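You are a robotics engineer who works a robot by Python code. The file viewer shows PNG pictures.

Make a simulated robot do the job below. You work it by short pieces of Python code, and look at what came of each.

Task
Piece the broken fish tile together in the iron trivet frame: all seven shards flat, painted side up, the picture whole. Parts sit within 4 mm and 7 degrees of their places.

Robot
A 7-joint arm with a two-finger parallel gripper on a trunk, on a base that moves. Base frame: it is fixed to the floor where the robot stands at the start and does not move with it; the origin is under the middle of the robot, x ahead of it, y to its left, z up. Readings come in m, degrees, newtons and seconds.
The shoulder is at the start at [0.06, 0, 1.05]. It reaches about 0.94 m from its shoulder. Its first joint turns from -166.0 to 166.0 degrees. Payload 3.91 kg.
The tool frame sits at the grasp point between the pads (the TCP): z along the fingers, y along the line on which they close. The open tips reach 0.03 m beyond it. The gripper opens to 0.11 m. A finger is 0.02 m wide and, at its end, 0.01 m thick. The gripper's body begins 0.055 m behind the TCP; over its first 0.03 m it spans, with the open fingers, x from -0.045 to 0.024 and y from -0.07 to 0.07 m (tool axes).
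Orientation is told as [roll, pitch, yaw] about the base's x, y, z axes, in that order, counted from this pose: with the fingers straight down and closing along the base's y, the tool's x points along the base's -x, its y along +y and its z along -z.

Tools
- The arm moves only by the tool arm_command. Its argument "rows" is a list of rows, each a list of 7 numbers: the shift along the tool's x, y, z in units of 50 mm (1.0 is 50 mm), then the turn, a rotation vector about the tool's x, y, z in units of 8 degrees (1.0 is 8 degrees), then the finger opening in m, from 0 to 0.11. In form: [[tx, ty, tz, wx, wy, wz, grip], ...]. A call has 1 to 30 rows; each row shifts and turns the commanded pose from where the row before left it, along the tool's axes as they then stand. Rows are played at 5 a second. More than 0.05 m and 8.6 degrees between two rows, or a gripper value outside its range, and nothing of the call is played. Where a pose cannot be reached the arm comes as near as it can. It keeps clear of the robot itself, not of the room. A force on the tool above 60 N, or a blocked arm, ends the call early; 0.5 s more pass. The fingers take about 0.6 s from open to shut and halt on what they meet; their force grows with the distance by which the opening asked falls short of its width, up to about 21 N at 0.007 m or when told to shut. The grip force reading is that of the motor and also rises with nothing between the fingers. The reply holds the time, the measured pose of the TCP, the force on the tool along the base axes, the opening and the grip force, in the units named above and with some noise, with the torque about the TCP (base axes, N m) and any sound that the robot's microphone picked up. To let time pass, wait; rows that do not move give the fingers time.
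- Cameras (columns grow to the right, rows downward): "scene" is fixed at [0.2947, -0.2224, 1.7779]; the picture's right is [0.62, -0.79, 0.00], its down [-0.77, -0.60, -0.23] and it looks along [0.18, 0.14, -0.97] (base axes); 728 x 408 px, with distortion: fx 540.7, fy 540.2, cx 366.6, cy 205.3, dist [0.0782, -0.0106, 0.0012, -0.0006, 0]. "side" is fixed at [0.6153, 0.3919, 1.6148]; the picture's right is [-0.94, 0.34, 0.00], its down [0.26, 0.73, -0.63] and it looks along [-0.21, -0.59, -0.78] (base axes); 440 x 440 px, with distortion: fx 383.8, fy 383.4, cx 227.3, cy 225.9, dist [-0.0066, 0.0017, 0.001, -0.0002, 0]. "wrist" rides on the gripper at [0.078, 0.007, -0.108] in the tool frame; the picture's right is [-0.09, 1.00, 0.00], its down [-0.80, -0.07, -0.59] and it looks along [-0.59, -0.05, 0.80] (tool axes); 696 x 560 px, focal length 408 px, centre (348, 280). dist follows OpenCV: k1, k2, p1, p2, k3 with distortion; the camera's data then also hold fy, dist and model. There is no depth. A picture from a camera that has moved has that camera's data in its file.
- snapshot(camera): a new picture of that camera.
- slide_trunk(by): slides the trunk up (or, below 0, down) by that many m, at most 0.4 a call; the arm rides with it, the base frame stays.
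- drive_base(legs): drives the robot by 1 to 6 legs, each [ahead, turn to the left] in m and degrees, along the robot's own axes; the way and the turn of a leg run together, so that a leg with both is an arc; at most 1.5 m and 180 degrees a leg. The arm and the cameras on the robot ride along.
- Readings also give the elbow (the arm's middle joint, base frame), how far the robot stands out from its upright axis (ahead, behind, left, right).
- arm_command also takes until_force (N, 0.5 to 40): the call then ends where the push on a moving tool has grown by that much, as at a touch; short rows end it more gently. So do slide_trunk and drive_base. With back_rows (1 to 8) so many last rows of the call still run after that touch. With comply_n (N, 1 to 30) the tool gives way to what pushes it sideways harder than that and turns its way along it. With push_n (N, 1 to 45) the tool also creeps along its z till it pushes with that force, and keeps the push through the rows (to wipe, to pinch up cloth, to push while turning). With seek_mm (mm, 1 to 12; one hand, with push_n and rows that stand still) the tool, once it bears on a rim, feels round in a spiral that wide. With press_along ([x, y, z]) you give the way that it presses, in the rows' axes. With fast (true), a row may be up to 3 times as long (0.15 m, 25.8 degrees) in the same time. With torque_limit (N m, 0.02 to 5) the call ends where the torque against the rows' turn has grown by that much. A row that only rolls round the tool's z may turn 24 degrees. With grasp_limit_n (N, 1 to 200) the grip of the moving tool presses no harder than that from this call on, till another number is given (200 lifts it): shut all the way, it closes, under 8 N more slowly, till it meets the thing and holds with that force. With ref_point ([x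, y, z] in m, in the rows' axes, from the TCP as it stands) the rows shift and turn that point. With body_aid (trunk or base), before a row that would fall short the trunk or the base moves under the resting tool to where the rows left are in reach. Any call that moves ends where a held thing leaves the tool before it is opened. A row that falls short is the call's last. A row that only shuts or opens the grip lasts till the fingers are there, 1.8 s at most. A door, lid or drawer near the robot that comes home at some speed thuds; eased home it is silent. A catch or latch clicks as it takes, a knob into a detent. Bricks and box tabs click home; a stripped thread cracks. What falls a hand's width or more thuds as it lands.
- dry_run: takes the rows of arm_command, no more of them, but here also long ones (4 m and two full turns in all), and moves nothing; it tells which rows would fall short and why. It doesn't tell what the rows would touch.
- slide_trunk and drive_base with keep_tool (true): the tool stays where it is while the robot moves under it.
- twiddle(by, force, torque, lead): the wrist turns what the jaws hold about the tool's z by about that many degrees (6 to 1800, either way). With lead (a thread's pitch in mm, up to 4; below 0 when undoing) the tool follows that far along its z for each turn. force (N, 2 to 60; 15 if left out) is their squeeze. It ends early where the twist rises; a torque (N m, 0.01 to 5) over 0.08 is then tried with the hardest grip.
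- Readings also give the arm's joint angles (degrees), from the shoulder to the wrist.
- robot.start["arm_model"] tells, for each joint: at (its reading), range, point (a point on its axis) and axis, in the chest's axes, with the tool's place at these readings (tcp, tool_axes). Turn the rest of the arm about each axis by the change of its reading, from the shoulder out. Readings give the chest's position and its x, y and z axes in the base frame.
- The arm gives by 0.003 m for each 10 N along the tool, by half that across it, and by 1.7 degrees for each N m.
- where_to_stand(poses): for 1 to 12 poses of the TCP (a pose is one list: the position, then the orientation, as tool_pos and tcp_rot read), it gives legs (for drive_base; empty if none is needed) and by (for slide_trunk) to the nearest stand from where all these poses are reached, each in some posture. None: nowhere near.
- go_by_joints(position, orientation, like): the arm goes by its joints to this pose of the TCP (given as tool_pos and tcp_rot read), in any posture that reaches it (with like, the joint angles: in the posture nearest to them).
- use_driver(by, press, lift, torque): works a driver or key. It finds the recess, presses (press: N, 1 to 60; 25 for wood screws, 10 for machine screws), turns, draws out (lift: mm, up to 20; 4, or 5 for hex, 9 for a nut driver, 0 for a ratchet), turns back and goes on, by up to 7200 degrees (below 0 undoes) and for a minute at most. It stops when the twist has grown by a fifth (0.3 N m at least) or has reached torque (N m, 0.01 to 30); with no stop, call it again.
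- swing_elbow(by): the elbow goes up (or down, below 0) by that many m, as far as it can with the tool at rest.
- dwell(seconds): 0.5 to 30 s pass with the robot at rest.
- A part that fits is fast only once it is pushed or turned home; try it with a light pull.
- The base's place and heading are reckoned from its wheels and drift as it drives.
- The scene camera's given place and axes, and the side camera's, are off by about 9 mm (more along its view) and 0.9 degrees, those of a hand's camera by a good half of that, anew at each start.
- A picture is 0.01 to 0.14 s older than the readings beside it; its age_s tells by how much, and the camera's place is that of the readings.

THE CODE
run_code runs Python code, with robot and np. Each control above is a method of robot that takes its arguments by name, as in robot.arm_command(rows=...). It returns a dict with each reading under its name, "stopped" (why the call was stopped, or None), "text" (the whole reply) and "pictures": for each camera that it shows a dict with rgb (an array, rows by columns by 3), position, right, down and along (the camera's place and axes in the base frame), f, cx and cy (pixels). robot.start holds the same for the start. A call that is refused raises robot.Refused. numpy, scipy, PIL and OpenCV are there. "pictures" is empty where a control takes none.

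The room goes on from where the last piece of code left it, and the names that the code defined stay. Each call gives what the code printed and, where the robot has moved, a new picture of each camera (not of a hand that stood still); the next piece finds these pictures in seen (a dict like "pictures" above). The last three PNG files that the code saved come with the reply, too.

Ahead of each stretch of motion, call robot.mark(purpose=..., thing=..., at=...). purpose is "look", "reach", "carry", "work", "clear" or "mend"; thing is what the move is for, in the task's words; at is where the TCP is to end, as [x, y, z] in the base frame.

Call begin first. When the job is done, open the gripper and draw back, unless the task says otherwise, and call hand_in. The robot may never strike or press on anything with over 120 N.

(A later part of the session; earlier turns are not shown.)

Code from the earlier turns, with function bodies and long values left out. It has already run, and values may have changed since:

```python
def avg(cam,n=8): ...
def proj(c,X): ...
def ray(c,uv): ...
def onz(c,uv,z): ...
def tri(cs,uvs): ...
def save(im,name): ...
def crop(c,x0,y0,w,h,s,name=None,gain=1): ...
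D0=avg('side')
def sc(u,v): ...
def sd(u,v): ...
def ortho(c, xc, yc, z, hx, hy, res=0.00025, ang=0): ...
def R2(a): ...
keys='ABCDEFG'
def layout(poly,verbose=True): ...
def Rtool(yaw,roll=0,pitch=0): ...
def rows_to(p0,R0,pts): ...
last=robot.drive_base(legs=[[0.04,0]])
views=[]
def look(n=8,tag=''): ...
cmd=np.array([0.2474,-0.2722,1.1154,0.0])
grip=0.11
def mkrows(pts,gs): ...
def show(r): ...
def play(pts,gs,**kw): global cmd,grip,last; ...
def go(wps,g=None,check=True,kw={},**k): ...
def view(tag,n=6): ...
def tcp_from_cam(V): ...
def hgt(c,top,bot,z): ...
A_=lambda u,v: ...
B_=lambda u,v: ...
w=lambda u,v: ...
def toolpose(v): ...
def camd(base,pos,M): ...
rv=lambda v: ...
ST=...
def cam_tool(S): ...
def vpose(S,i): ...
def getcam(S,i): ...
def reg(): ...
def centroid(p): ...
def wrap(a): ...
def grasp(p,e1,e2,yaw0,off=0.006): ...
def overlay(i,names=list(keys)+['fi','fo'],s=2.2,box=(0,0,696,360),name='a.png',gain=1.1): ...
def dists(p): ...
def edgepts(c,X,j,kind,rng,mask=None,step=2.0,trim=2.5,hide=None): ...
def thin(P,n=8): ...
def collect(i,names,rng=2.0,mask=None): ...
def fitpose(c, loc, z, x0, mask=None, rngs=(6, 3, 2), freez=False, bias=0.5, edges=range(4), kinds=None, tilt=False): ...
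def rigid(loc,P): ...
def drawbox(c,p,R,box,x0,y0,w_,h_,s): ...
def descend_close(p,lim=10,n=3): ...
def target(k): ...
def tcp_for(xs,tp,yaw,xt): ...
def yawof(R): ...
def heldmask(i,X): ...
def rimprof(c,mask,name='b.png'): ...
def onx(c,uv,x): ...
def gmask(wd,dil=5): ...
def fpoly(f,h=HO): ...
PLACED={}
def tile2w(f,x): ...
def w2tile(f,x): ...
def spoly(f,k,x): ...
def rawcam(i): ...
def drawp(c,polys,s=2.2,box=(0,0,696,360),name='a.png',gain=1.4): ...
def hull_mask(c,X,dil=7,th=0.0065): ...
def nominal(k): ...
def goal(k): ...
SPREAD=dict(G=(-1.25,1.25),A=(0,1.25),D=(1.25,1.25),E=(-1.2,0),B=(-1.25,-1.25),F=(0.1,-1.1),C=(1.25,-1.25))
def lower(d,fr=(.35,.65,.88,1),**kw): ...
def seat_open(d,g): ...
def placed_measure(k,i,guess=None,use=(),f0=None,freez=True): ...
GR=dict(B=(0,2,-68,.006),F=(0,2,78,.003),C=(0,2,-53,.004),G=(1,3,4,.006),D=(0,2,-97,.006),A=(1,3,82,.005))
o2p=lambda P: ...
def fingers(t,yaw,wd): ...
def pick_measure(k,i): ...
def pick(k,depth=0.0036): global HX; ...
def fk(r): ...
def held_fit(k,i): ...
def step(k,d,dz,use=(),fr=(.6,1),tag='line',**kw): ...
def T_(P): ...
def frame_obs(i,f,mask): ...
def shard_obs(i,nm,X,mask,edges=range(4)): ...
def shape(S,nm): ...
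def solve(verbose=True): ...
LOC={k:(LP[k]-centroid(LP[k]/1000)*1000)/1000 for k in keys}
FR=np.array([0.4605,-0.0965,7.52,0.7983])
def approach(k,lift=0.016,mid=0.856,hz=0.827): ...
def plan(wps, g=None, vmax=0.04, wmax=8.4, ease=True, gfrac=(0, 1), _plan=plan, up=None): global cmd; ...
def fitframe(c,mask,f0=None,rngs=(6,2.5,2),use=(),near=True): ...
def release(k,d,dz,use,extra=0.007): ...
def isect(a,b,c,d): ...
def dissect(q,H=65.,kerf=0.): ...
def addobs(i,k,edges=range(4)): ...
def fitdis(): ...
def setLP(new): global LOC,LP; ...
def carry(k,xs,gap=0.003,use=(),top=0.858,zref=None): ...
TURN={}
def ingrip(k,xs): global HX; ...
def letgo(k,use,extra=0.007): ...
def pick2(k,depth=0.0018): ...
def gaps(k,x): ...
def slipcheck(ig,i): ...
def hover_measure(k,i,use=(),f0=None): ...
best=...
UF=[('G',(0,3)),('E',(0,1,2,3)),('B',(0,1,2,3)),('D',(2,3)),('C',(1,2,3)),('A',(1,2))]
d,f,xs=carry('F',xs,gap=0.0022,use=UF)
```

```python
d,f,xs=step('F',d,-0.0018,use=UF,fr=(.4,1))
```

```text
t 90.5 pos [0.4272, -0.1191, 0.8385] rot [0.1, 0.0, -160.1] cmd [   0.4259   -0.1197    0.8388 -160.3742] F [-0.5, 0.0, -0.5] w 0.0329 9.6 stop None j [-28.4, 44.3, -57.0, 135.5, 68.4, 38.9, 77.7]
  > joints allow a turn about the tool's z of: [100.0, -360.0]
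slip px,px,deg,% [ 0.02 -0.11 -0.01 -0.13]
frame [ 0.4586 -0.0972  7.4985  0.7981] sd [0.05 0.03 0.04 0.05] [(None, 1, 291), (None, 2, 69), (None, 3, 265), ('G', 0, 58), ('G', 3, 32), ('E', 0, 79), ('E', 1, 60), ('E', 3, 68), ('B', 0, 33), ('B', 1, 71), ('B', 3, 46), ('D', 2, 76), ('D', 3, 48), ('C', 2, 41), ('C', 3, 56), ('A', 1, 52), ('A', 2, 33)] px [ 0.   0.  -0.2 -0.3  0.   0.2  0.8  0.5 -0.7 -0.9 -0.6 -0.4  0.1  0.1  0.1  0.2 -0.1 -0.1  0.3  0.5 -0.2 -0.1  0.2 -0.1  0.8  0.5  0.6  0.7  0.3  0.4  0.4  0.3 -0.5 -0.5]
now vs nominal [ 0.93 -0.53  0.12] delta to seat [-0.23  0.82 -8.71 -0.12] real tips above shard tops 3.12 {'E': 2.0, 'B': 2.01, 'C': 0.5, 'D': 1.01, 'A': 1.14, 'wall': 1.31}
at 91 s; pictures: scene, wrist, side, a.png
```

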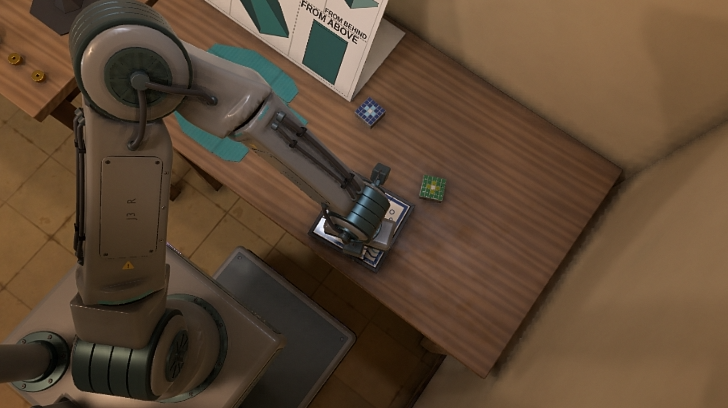

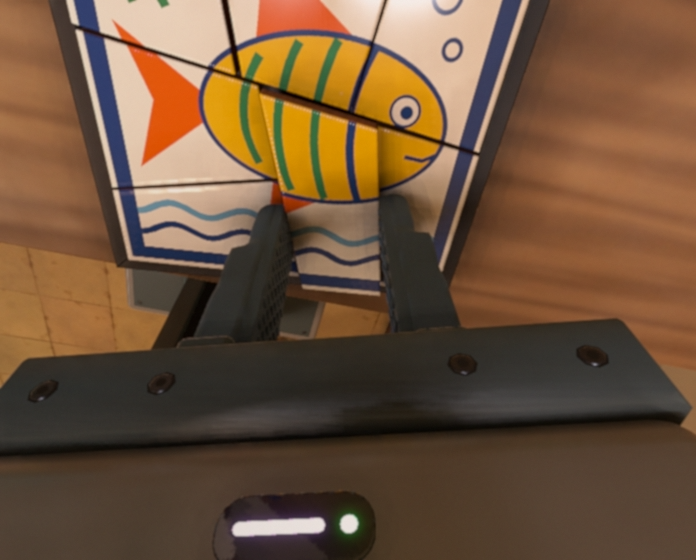

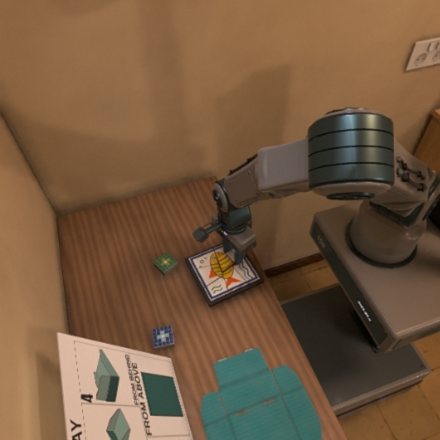

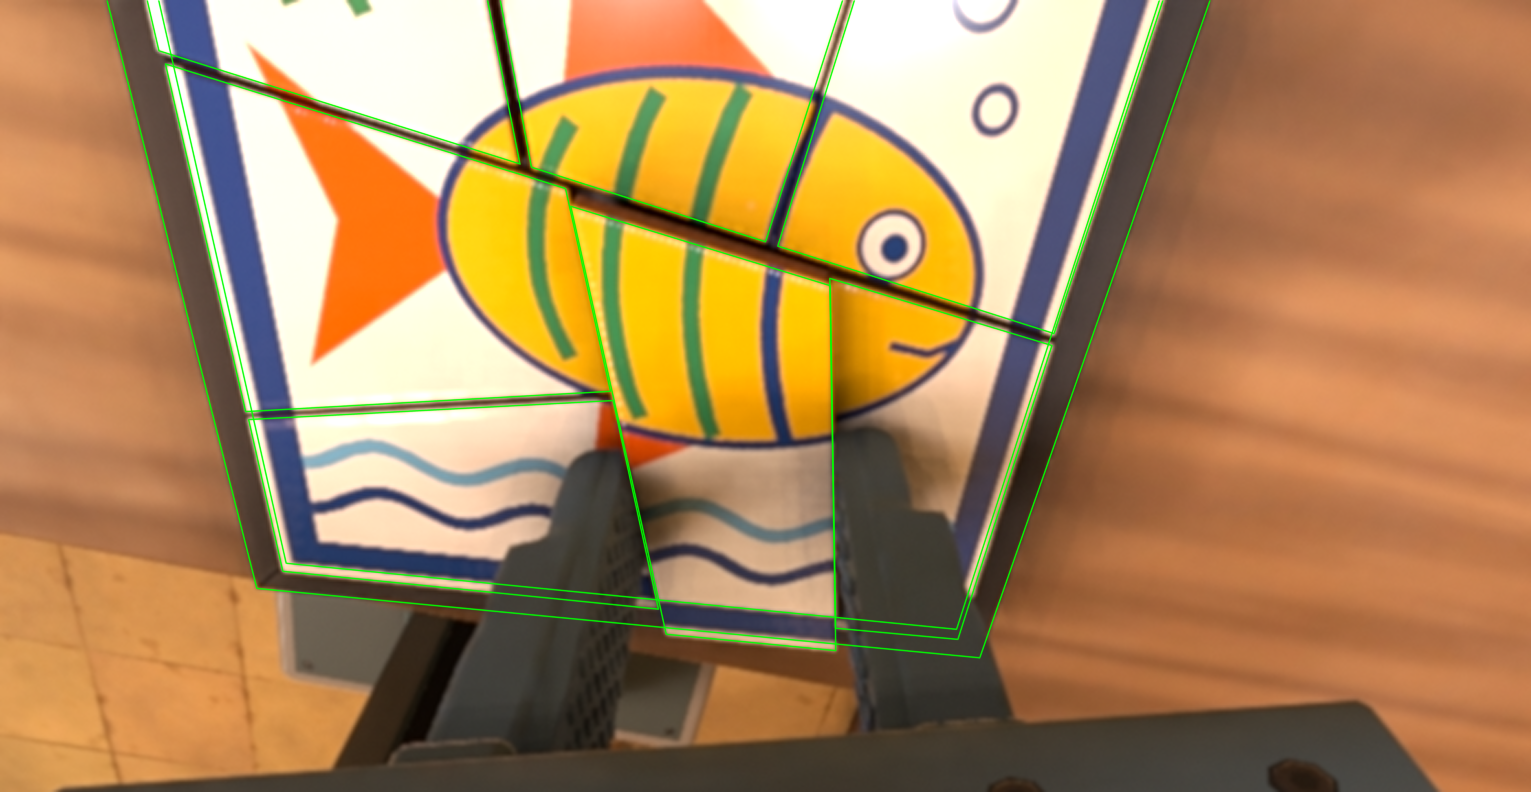

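```python
d,f,xs=step('F',np.array([-0.0002,0.00055,0,-0.1]),-0.0022,use=UF,fr=(.2,.6,1),tag='seat',until_force=3)
```

```text
t 91.5 pos [0.4267, -0.1196, 0.8366] rot [0.1, -0.1, -160.6] cmd [   0.4257   -0.1192    0.8366 -160.4742] F [0.3, 0.7, -0.8] w 0.0329 9.8 stop None j [-28.2, 44.5, -56.8, 135.5, 68.8, 38.8, 77.9]
  > joints allow a turn about the tool's z of: [100.0, -360.0]
slip px,px,deg,% [ 0.02 -0.11 -0.   -0.14]
frame [ 0.4589 -0.0969  7.4295  0.7982] sd [0.05 0.03 0.04 0.05] [(None, 1, 289), (None, 2, 59), (None, 3, 272), ('G', 0, 59), ('G', 3, 34), ('E', 0, 79), ('E', 1, 59), ('E', 2, 20), ('E', 3, 67), ('B', 0, 33), ('B', 1, 71), ('B', 3, 46), ('D', 2, 76), ('D', 3, 38), ('C', 2, 40), ('C', 3, 57), ('A', 1, 12), ('A', 2, 34)] px [ 0.  -0.  -0.2 -0.1  0.1  0.1  0.7  0.4 -0.5 -0.6 -0.6 -0.5  0.2  0.2 -0.3 -0.6  0.1  0.2 -0.1 -0.1  0.3  0.5 -0.2 -0.1  0.2 -0.   0.7  0.5  0.8  0.8  0.3  0.4  0.4  0.2 -0.8 -0.7]
now vs nominal [ 0.95 -0.21 -0.27] delta to seat [-0.54  0.76 -7.11  0.27] real tips above shard tops 1.52 {'E': 2.29, 'B': 2.17, 'C': 0.23, 'D': 0.73, 'A': 0.79, 'wall': 1.58}
at 91 s; pictures: scene, wrist, side, a.png
```

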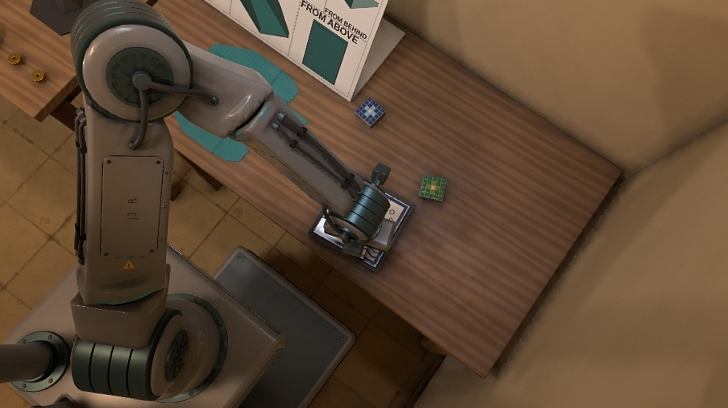

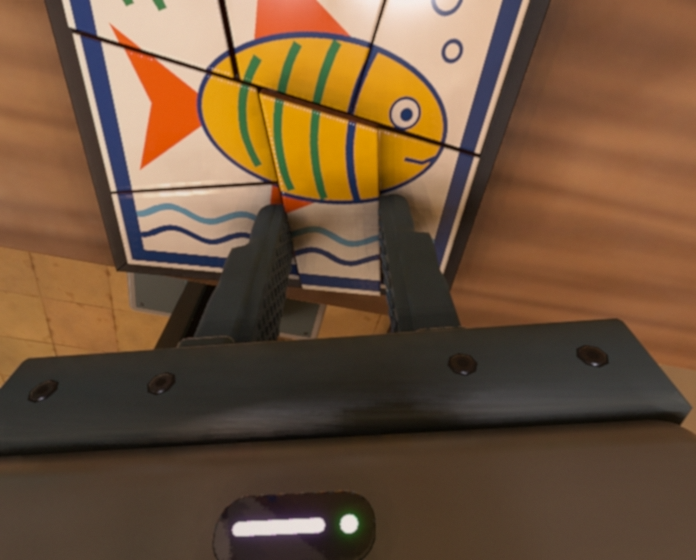

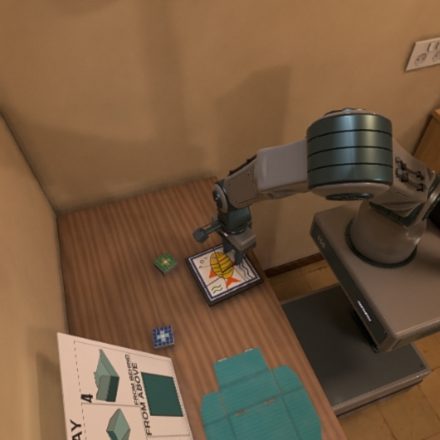

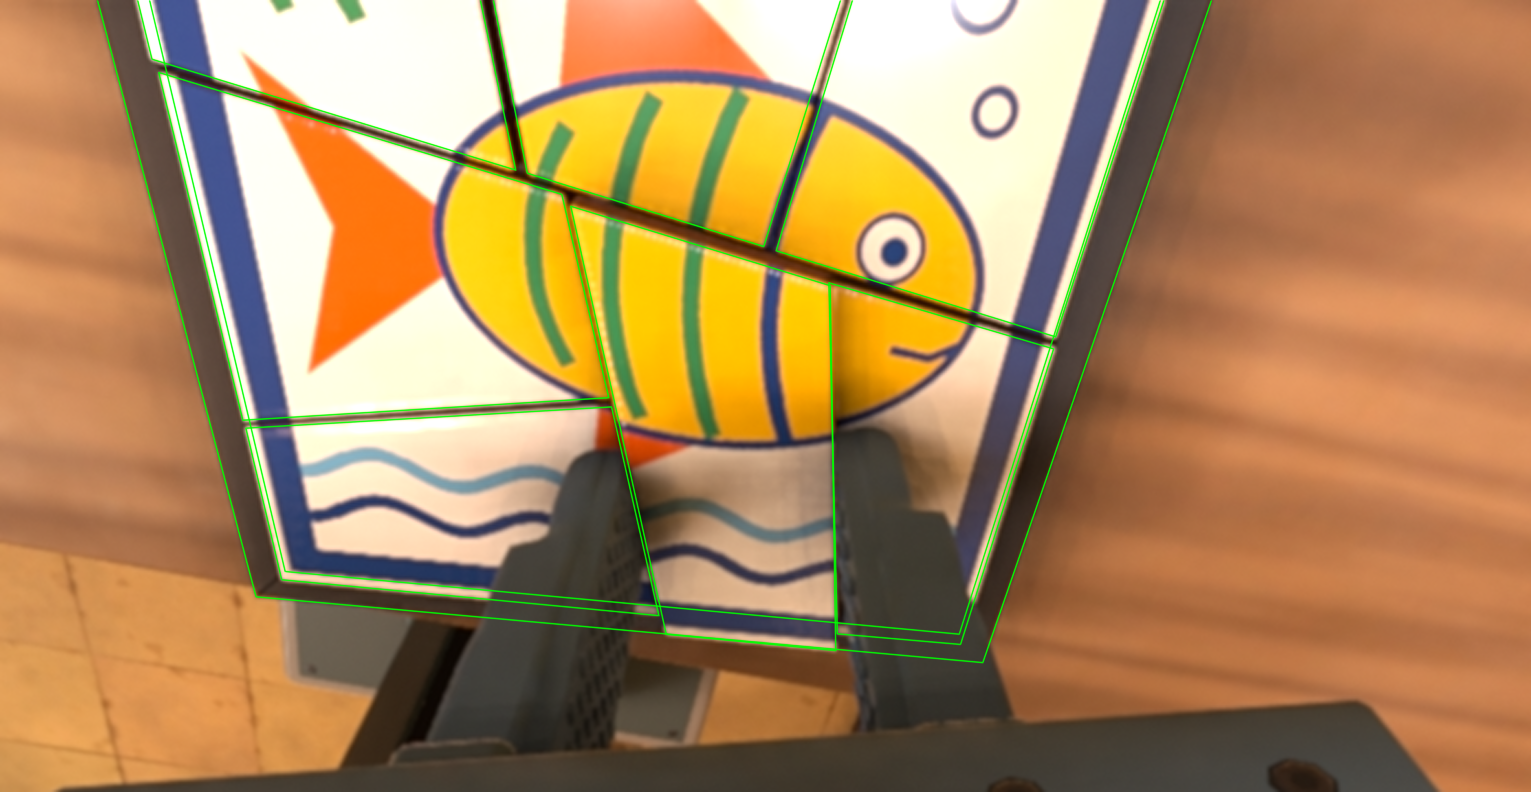

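```python
d,f,xs=step('F',np.array([-0.00035,0.0006,0,0.25]),-0.0005,use=UF,fr=(1,),tag='seat')
g_=gaps('F',w2tile(f,xs))
if min(g_.values())>0.45 and -0.0072<d[2]<-0.0056 and last['wrist_force'][2]<1.0: f=letgo('F',UF,extra=0.006)
```

```text
t 91.9 pos [0.4247, -0.1194, 0.8368] rot [0.2, 0.0, -160.1] cmd [   0.4254   -0.1186    0.8361 -160.2242] F [0.0, 0.6, 0.2] w 0.0329 10.6 stop None j [-28.2, 44.3, -56.6, 135.7, 69.0, 38.6, 77.2]
  > joints allow a turn about the tool's z of: [100.0, -360.0]
slip px,px,deg,% [ 0.02 -0.11 -0.01 -0.14]
frame [ 0.4587 -0.0965  7.6565  0.7983] sd [0.05 0.03 0.04 0.05] [(None, 1, 299), (None, 2, 73), (None, 3, 269), ('G', 0, 60), ('G', 3, 30), ('E', 0, 81), ('E', 1, 60), ('E', 3, 69), ('B', 0, 34), ('B', 1, 72), ('B', 3, 46), ('D', 2, 75), ('D', 3, 47), ('C', 1, 10), ('C', 2, 41), ('C', 3, 59), ('A', 1, 48), ('A', 2, 32)] px [ 0.  -0.  -0.2 -0.3  0.1  0.2  0.8  0.5 -0.8 -0.9 -0.6 -0.4  0.   0.1  0.2  0.2 -0.1  0.   0.3  0.5 -0.2 -0.1  0.1 -0.1  0.9  0.5 -0.6 -0.6  0.6  0.6  0.3  0.3  0.1  0.3 -0.5 -0.4]
now vs nominal [ 0.17 -1.58  0.01] delta to seat [ 0.91  0.19 -6.82 -0.01] real tips above shard tops 1.22 {'E': 1.1, 'B': 1.04, 'C': 1.39, 'D': 2.19, 'A': 2.29, 'wall': 0.28}
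at 92 s; pictures: scene, wrist, side, a.png
```

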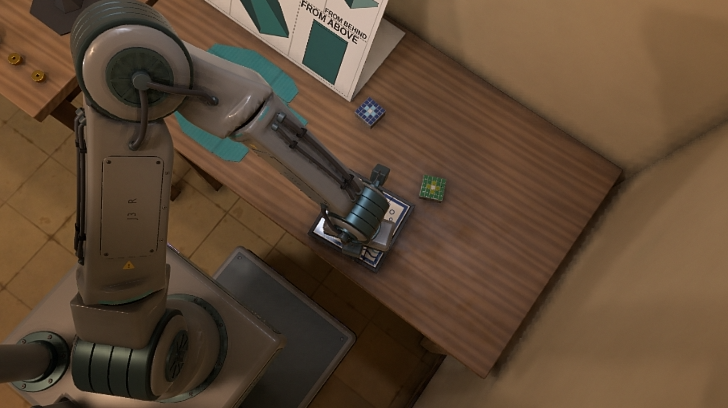

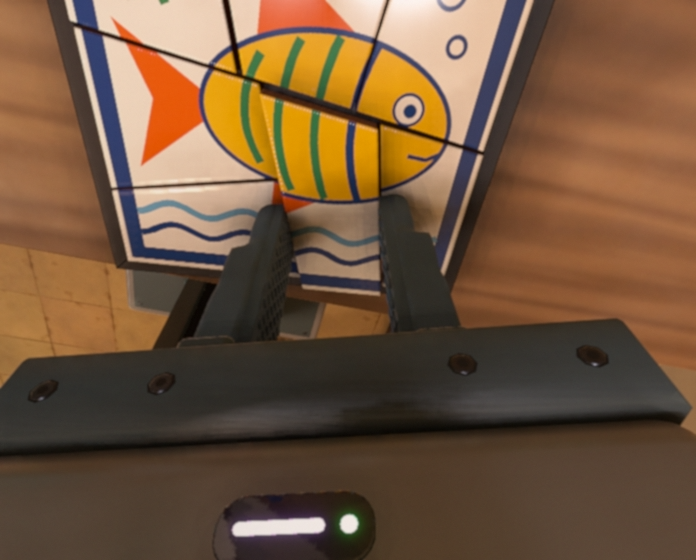

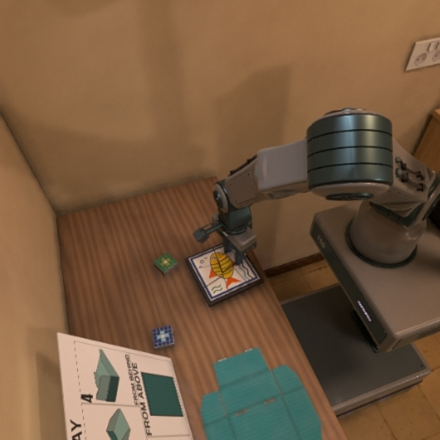

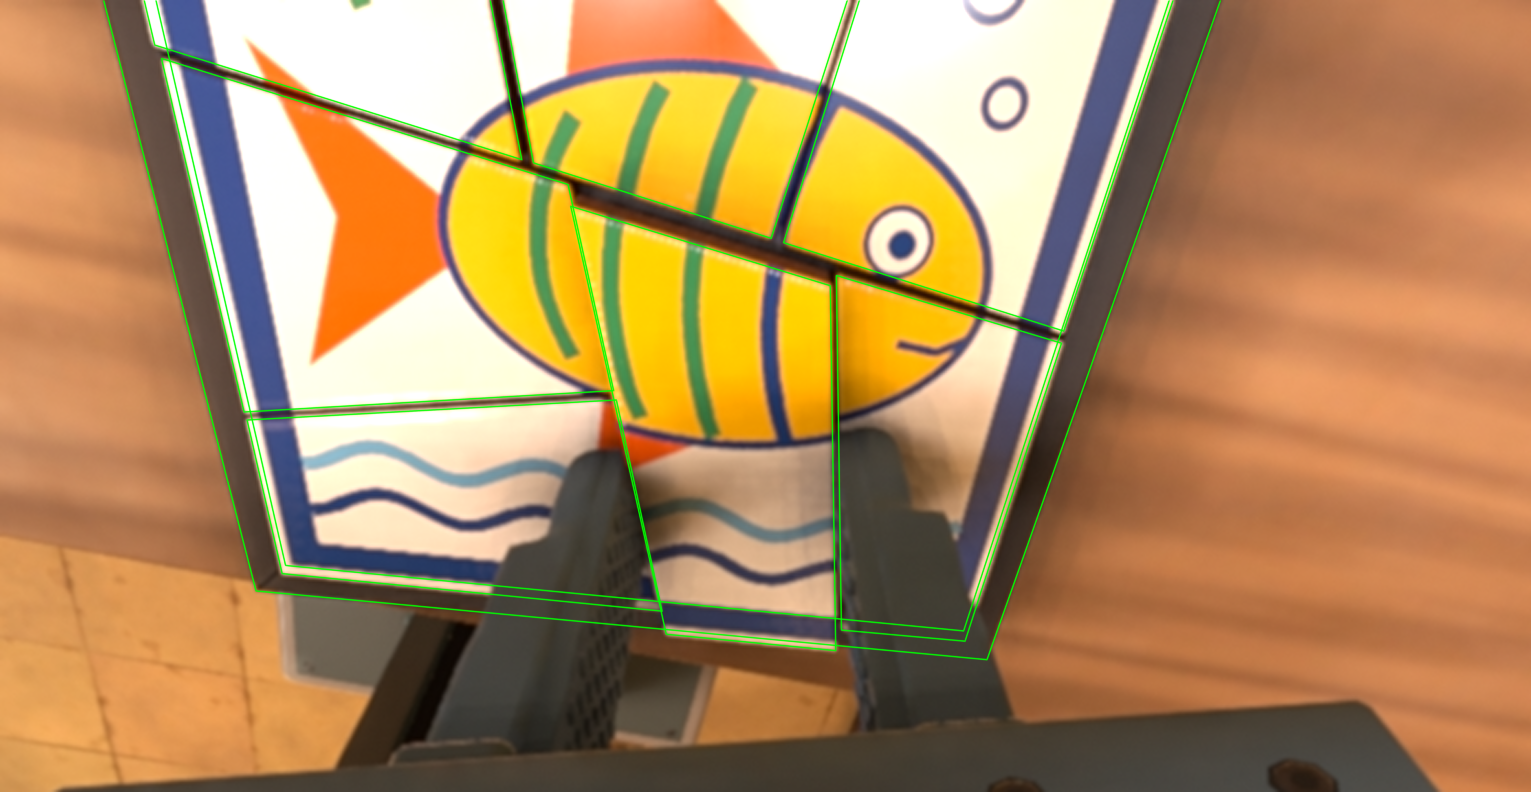

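```python
p=cmd+[0.0007,0.0001,-0.0003,0];play([p,p,p],[grip,grip,0.039])
V=view('relF');reg();x,f=placed_measure('F',len(views)-1,use=UF,f0=f);PLACED['F']=x;print(gaps('F',x))
crop(V,90,0,420,320,3.6,'b.png',1.2)
```

```text
t 93.0 pos [0.4267, -0.1177, 0.8371] rot [0.2, -0.1, -160.0] cmd [   0.4261   -0.1185    0.8358 -160.2242] F [-1.0, 0.1, -0.3] w 0.039 0.1 stop None j [-28.3, 44.4, -56.5, 135.6, 69.0, 38.6, 77.5]
  > mean force: [-0.12, -0.31, 0.26]
  > joints allow a turn about the tool's z of: [100.0, -360.0]
frame [ 0.4592 -0.0971  7.5599  0.7989] sd [0.05 0.03 0.04 0.05] [(None, 1, 287), (None, 2, 142), (None, 3, 266), ('G', 0, 58), ('G', 3, 33), ('E', 0, 80), ('E', 1, 60), ('E', 3, 70), ('B', 0, 34), ('B', 1, 72), ('B', 3, 47), ('D', 2, 78), ('D', 3, 39), ('C', 1, 58), ('C', 2, 42), ('C', 3, 51), ('A', 1, 7), ('A', 2, 34)] px [ 0.1 -0.1 -0.3 -0.1  0.1  0.2  0.8  0.5 -0.5 -0.7 -0.6 -0.5  0.1  0.1  0.2  0.2 -0.   0.   0.3  0.5 -0.2 -0.1  0.2 -0.   0.9  0.7  0.1 -0.4  0.6  0.6  0.3  0.3  0.5  0.3 -0.7 -0.7]
F vs nominal [-0.24 -0.73 -0.03] [(0, 36), (1, 63), (2, 48), (3, 70)] [ 2.1  3.1 -0.5  0.4  0.7  2.4 -1.1  0.6] | free fit [-0.23 -0.74  0.13] dz -0.09 tilt [-0.72  0.1 ]
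{'E': 0.92, 'B': 0.85, 'C': 1.62, 'D': 1.42, 'A': 1.52, 'wall': 1.13}
at 93 s; pictures: scene, wrist, side, a.png, b.png
```

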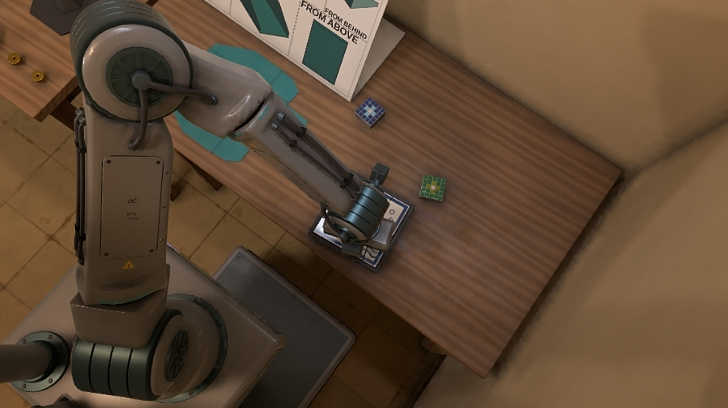

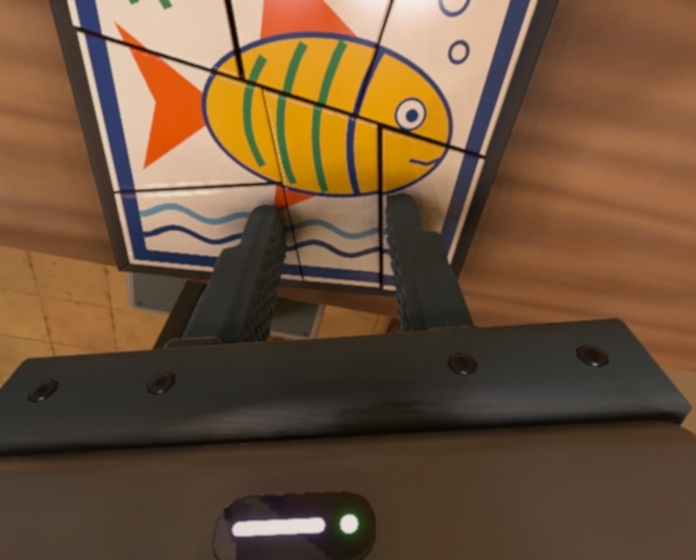

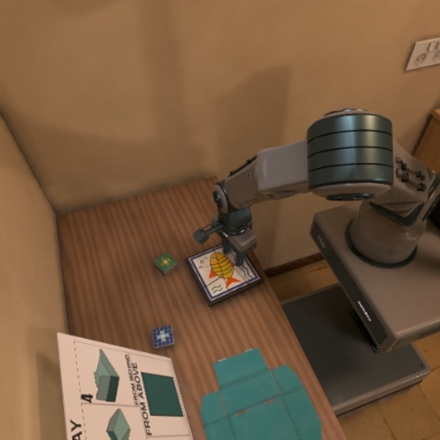

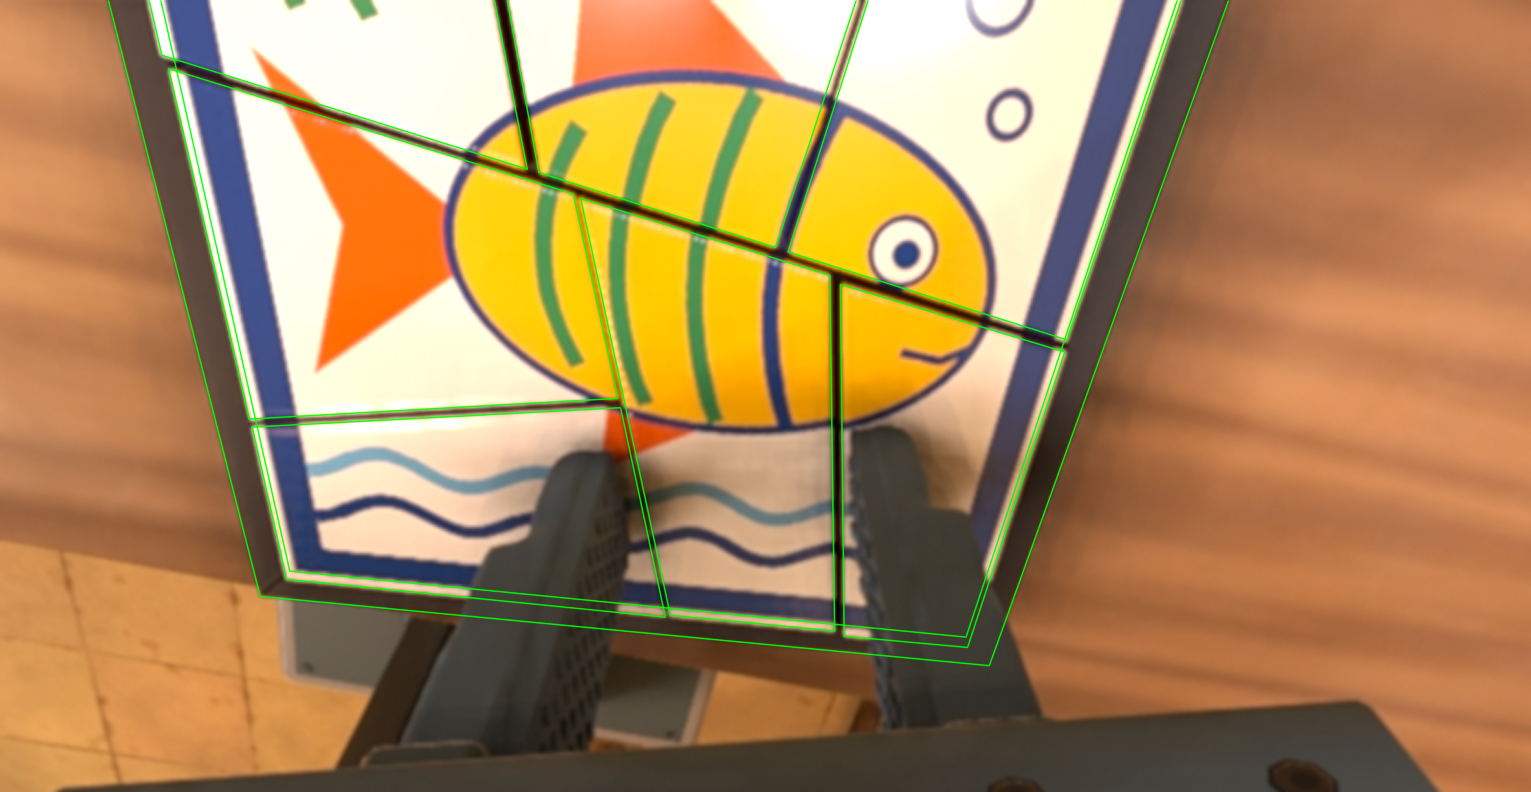

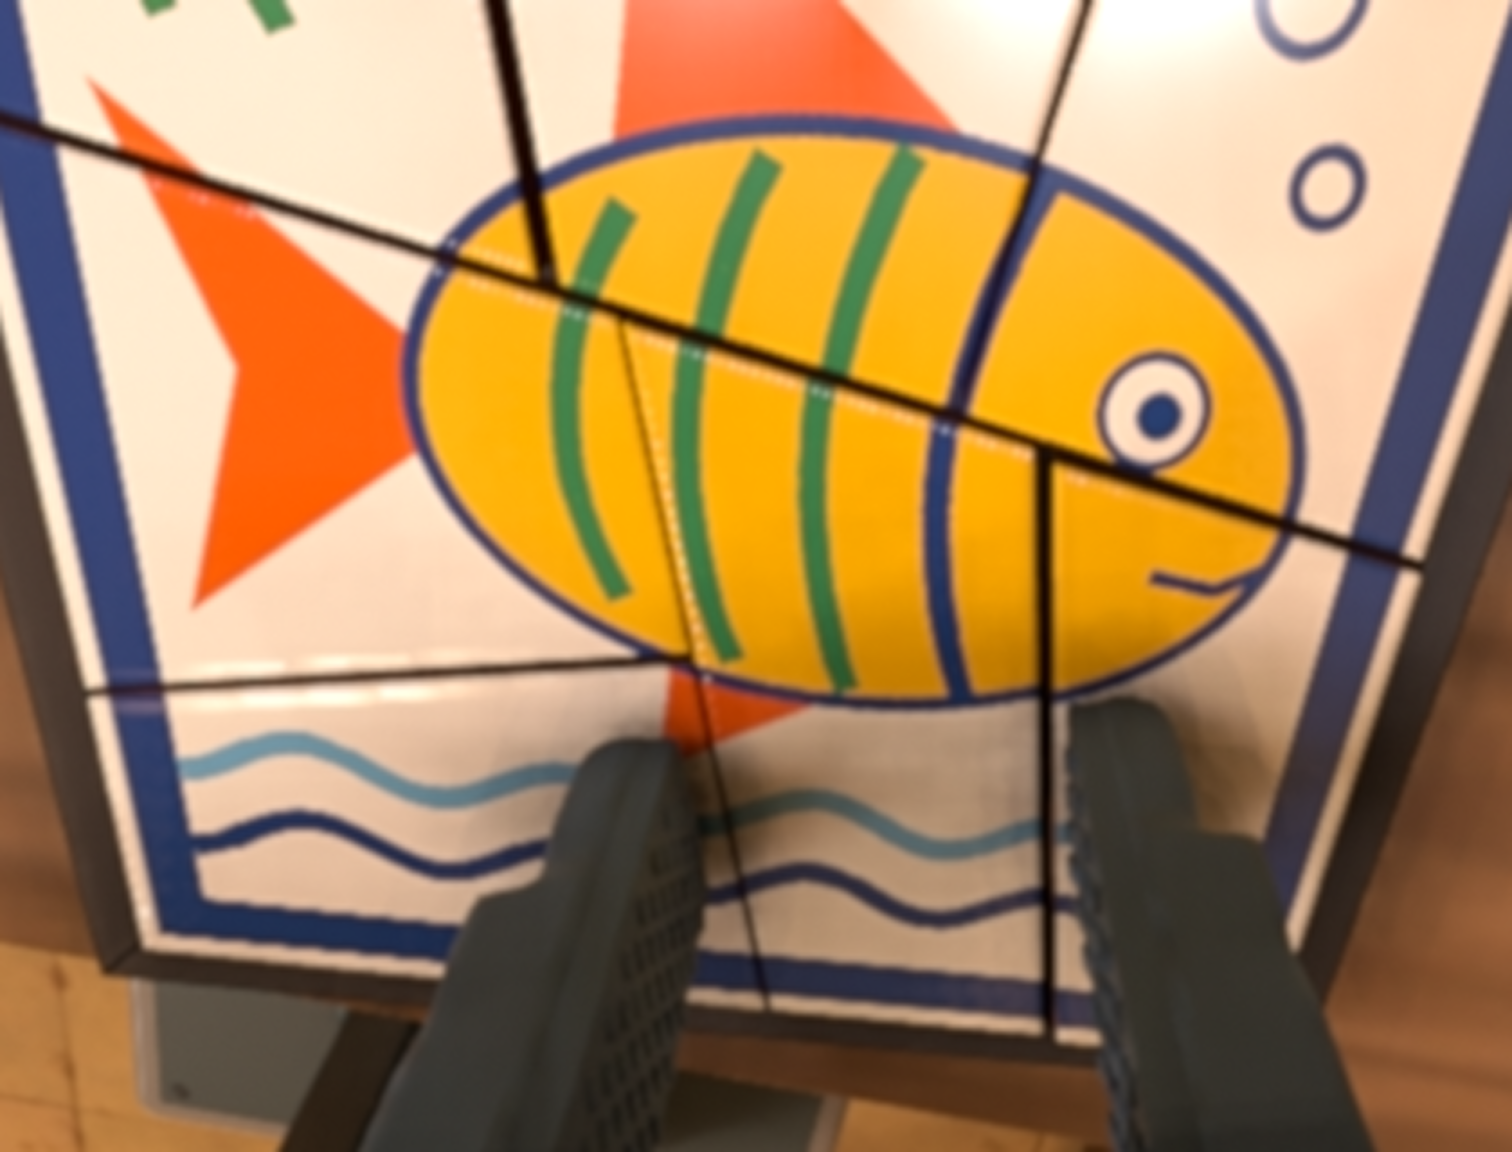

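```python
e=np.array([0.50,-0.20,1.03,cmd[3]])
robot.mark(purpose='clear',thing='fish tile in the trivet frame',at=e[:3].tolist())
go([cmd+[0,0,0.02,0],cmd+(e-cmd)*[.25,.25,.45,0],e],g=0.11,gfrac=(0.1,1))
V=view('end',10);reg();i=len(views)-1;c=rawcam(i);m=gmask(V['w'])
f=fitframe(c,m,FR,rngs=(5,2.5,2))
for k in keys:
    xs,Xs,ob,res=fitpose(c,LOC[k],f[3]+0.0041,tile2w(f,PLACED[k]),m,rngs=(1.5,1.5),bias=0.1)
    print(k,np.round((w2tile(f,xs)-nominal(k))*[1e3,1e3,1],1),'earlier',np.round((PLACED[k]-nominal(k))*[1e3,1e3,1],1),ob)
S9=avg('scene');D9=avg('side');cs=dict(getcam(ST,'sc'));cs['rgb']=S9['rgb'];cd=dict(getcam(ST,'sd'));cd['rgb']=D9['rgb']
save(np.hstack([ortho(cc,f[0],f[1],0.8024,0.085,0.085,0.00034,f[2]) for cc in(c,cs,cd)])*1.15,'a.png')
save(np.vstack([crop(D0,60,190,240,170,5,gain=1.3),crop(D9,60,190,240,170,5,gain=1.3)]),'b.png')
```

```text
t 95.1 pos [0.4995, -0.1997, 1.0292] rot [0.3, -0.1, -160.0] cmd [   0.5      -0.2       1.03   -160.2242] F [-0.9, -0.6, 0.1] w 0.1101 0.0 stop None j [-29.9, 38.3, -77.9, 109.7, 40.9, 67.1, 96.7]
  > joints allow a turn about the tool's z of: [100.0, -300.0]
frame [ 0.4595 -0.0966  7.503   0.7986] sd [0.78 0.6  0.1  1.33] [(None, 2, 161), (None, 3, 187)] px [ 0. -0. -0.  0.]
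A [-0.3  0.7 -0.4] earlier [-0.   0.8 -0.6] [(0, 30), (1, 23), (2, 39), (3, 41)]
B [-1.5 -1.8 -0. ] earlier [-0.9 -1.3 -0.2] [(0, 16), (1, 32), (2, 23), (3, 40)]
C [ 1.5 -2.   0.2] earlier [ 1.5 -1.7  0.3] [(0, 12), (1, 34), (2, 20), (3, 33)]
D [ 1.1  0.3 -0.1] earlier [ 1.1  0.4 -0. ] [(0, 29), (1, 24), (2, 48), (3, 22)]
E [-1.5 -0.4 -0.1] earlier [-1.1 -0.1 -0. ] [(0, 32), (1, 23), (2, 6), (3, 30)]
F [-0.3 -1.3  0. ] earlier [-0.2 -0.7 -0. ] [(0, 17), (1, 24), (2, 22), (3, 35)]
G [-1.9  1.  -0.2] earlier [-1.5  1.2 -0.1] [(0, 24), (1, 37), (2, 16), (3, 38)]
at 95 s; pictures: scene, wrist, side, a.png, b.png
```

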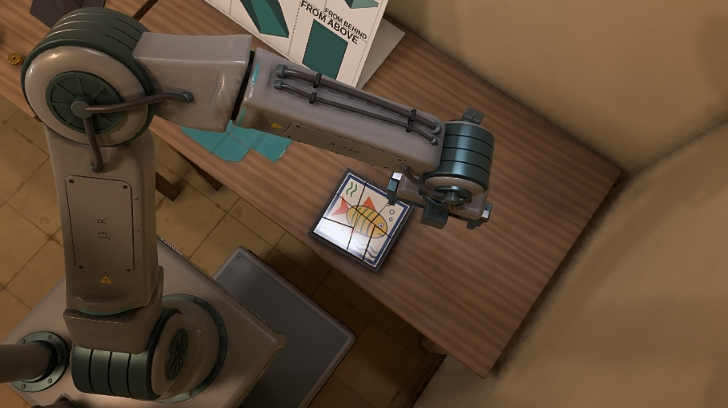

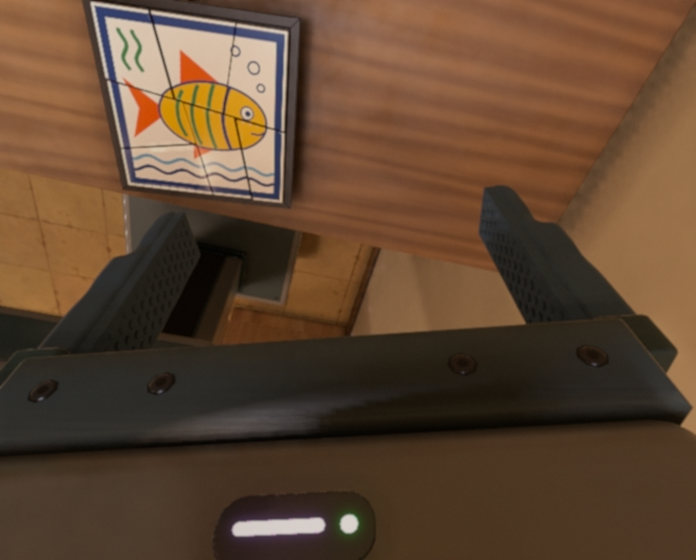

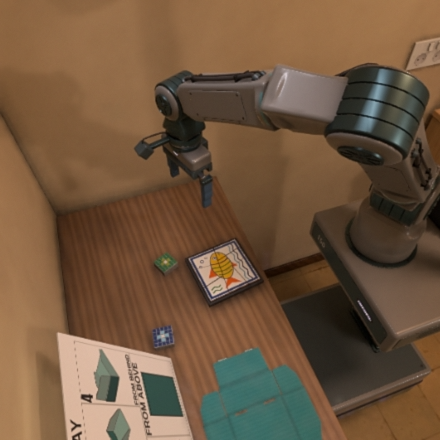

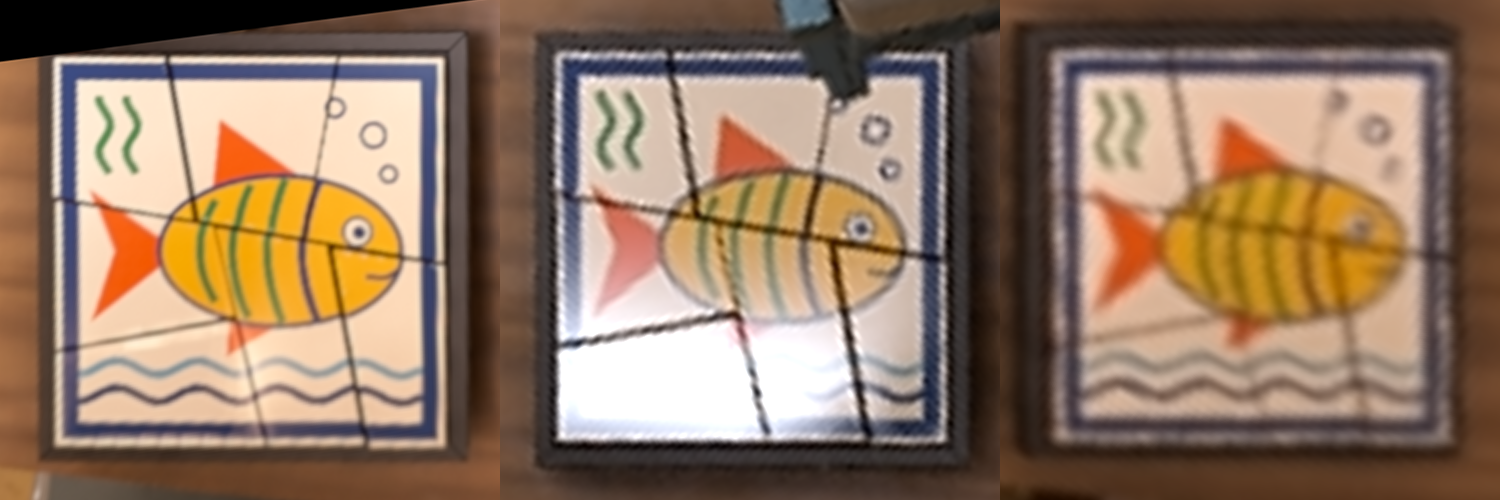

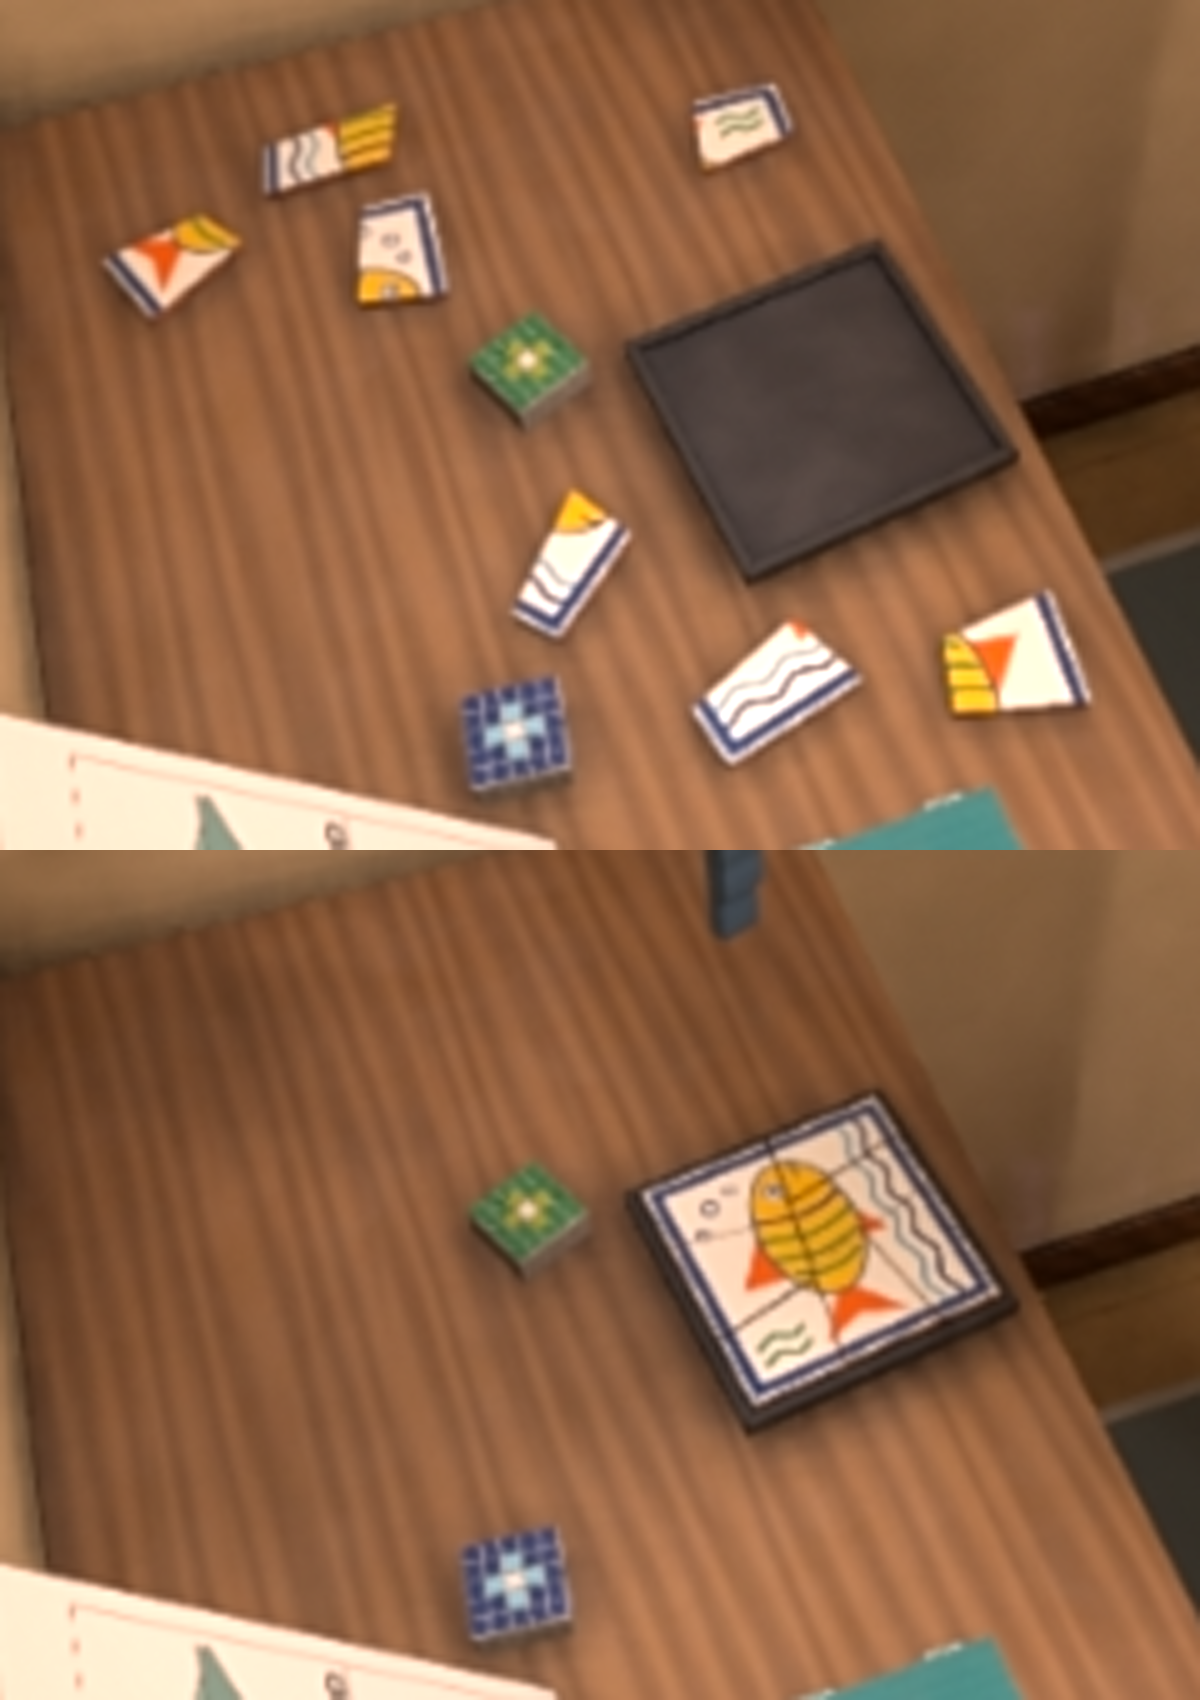

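Request:
hand_in()

```text
Handed in.
```

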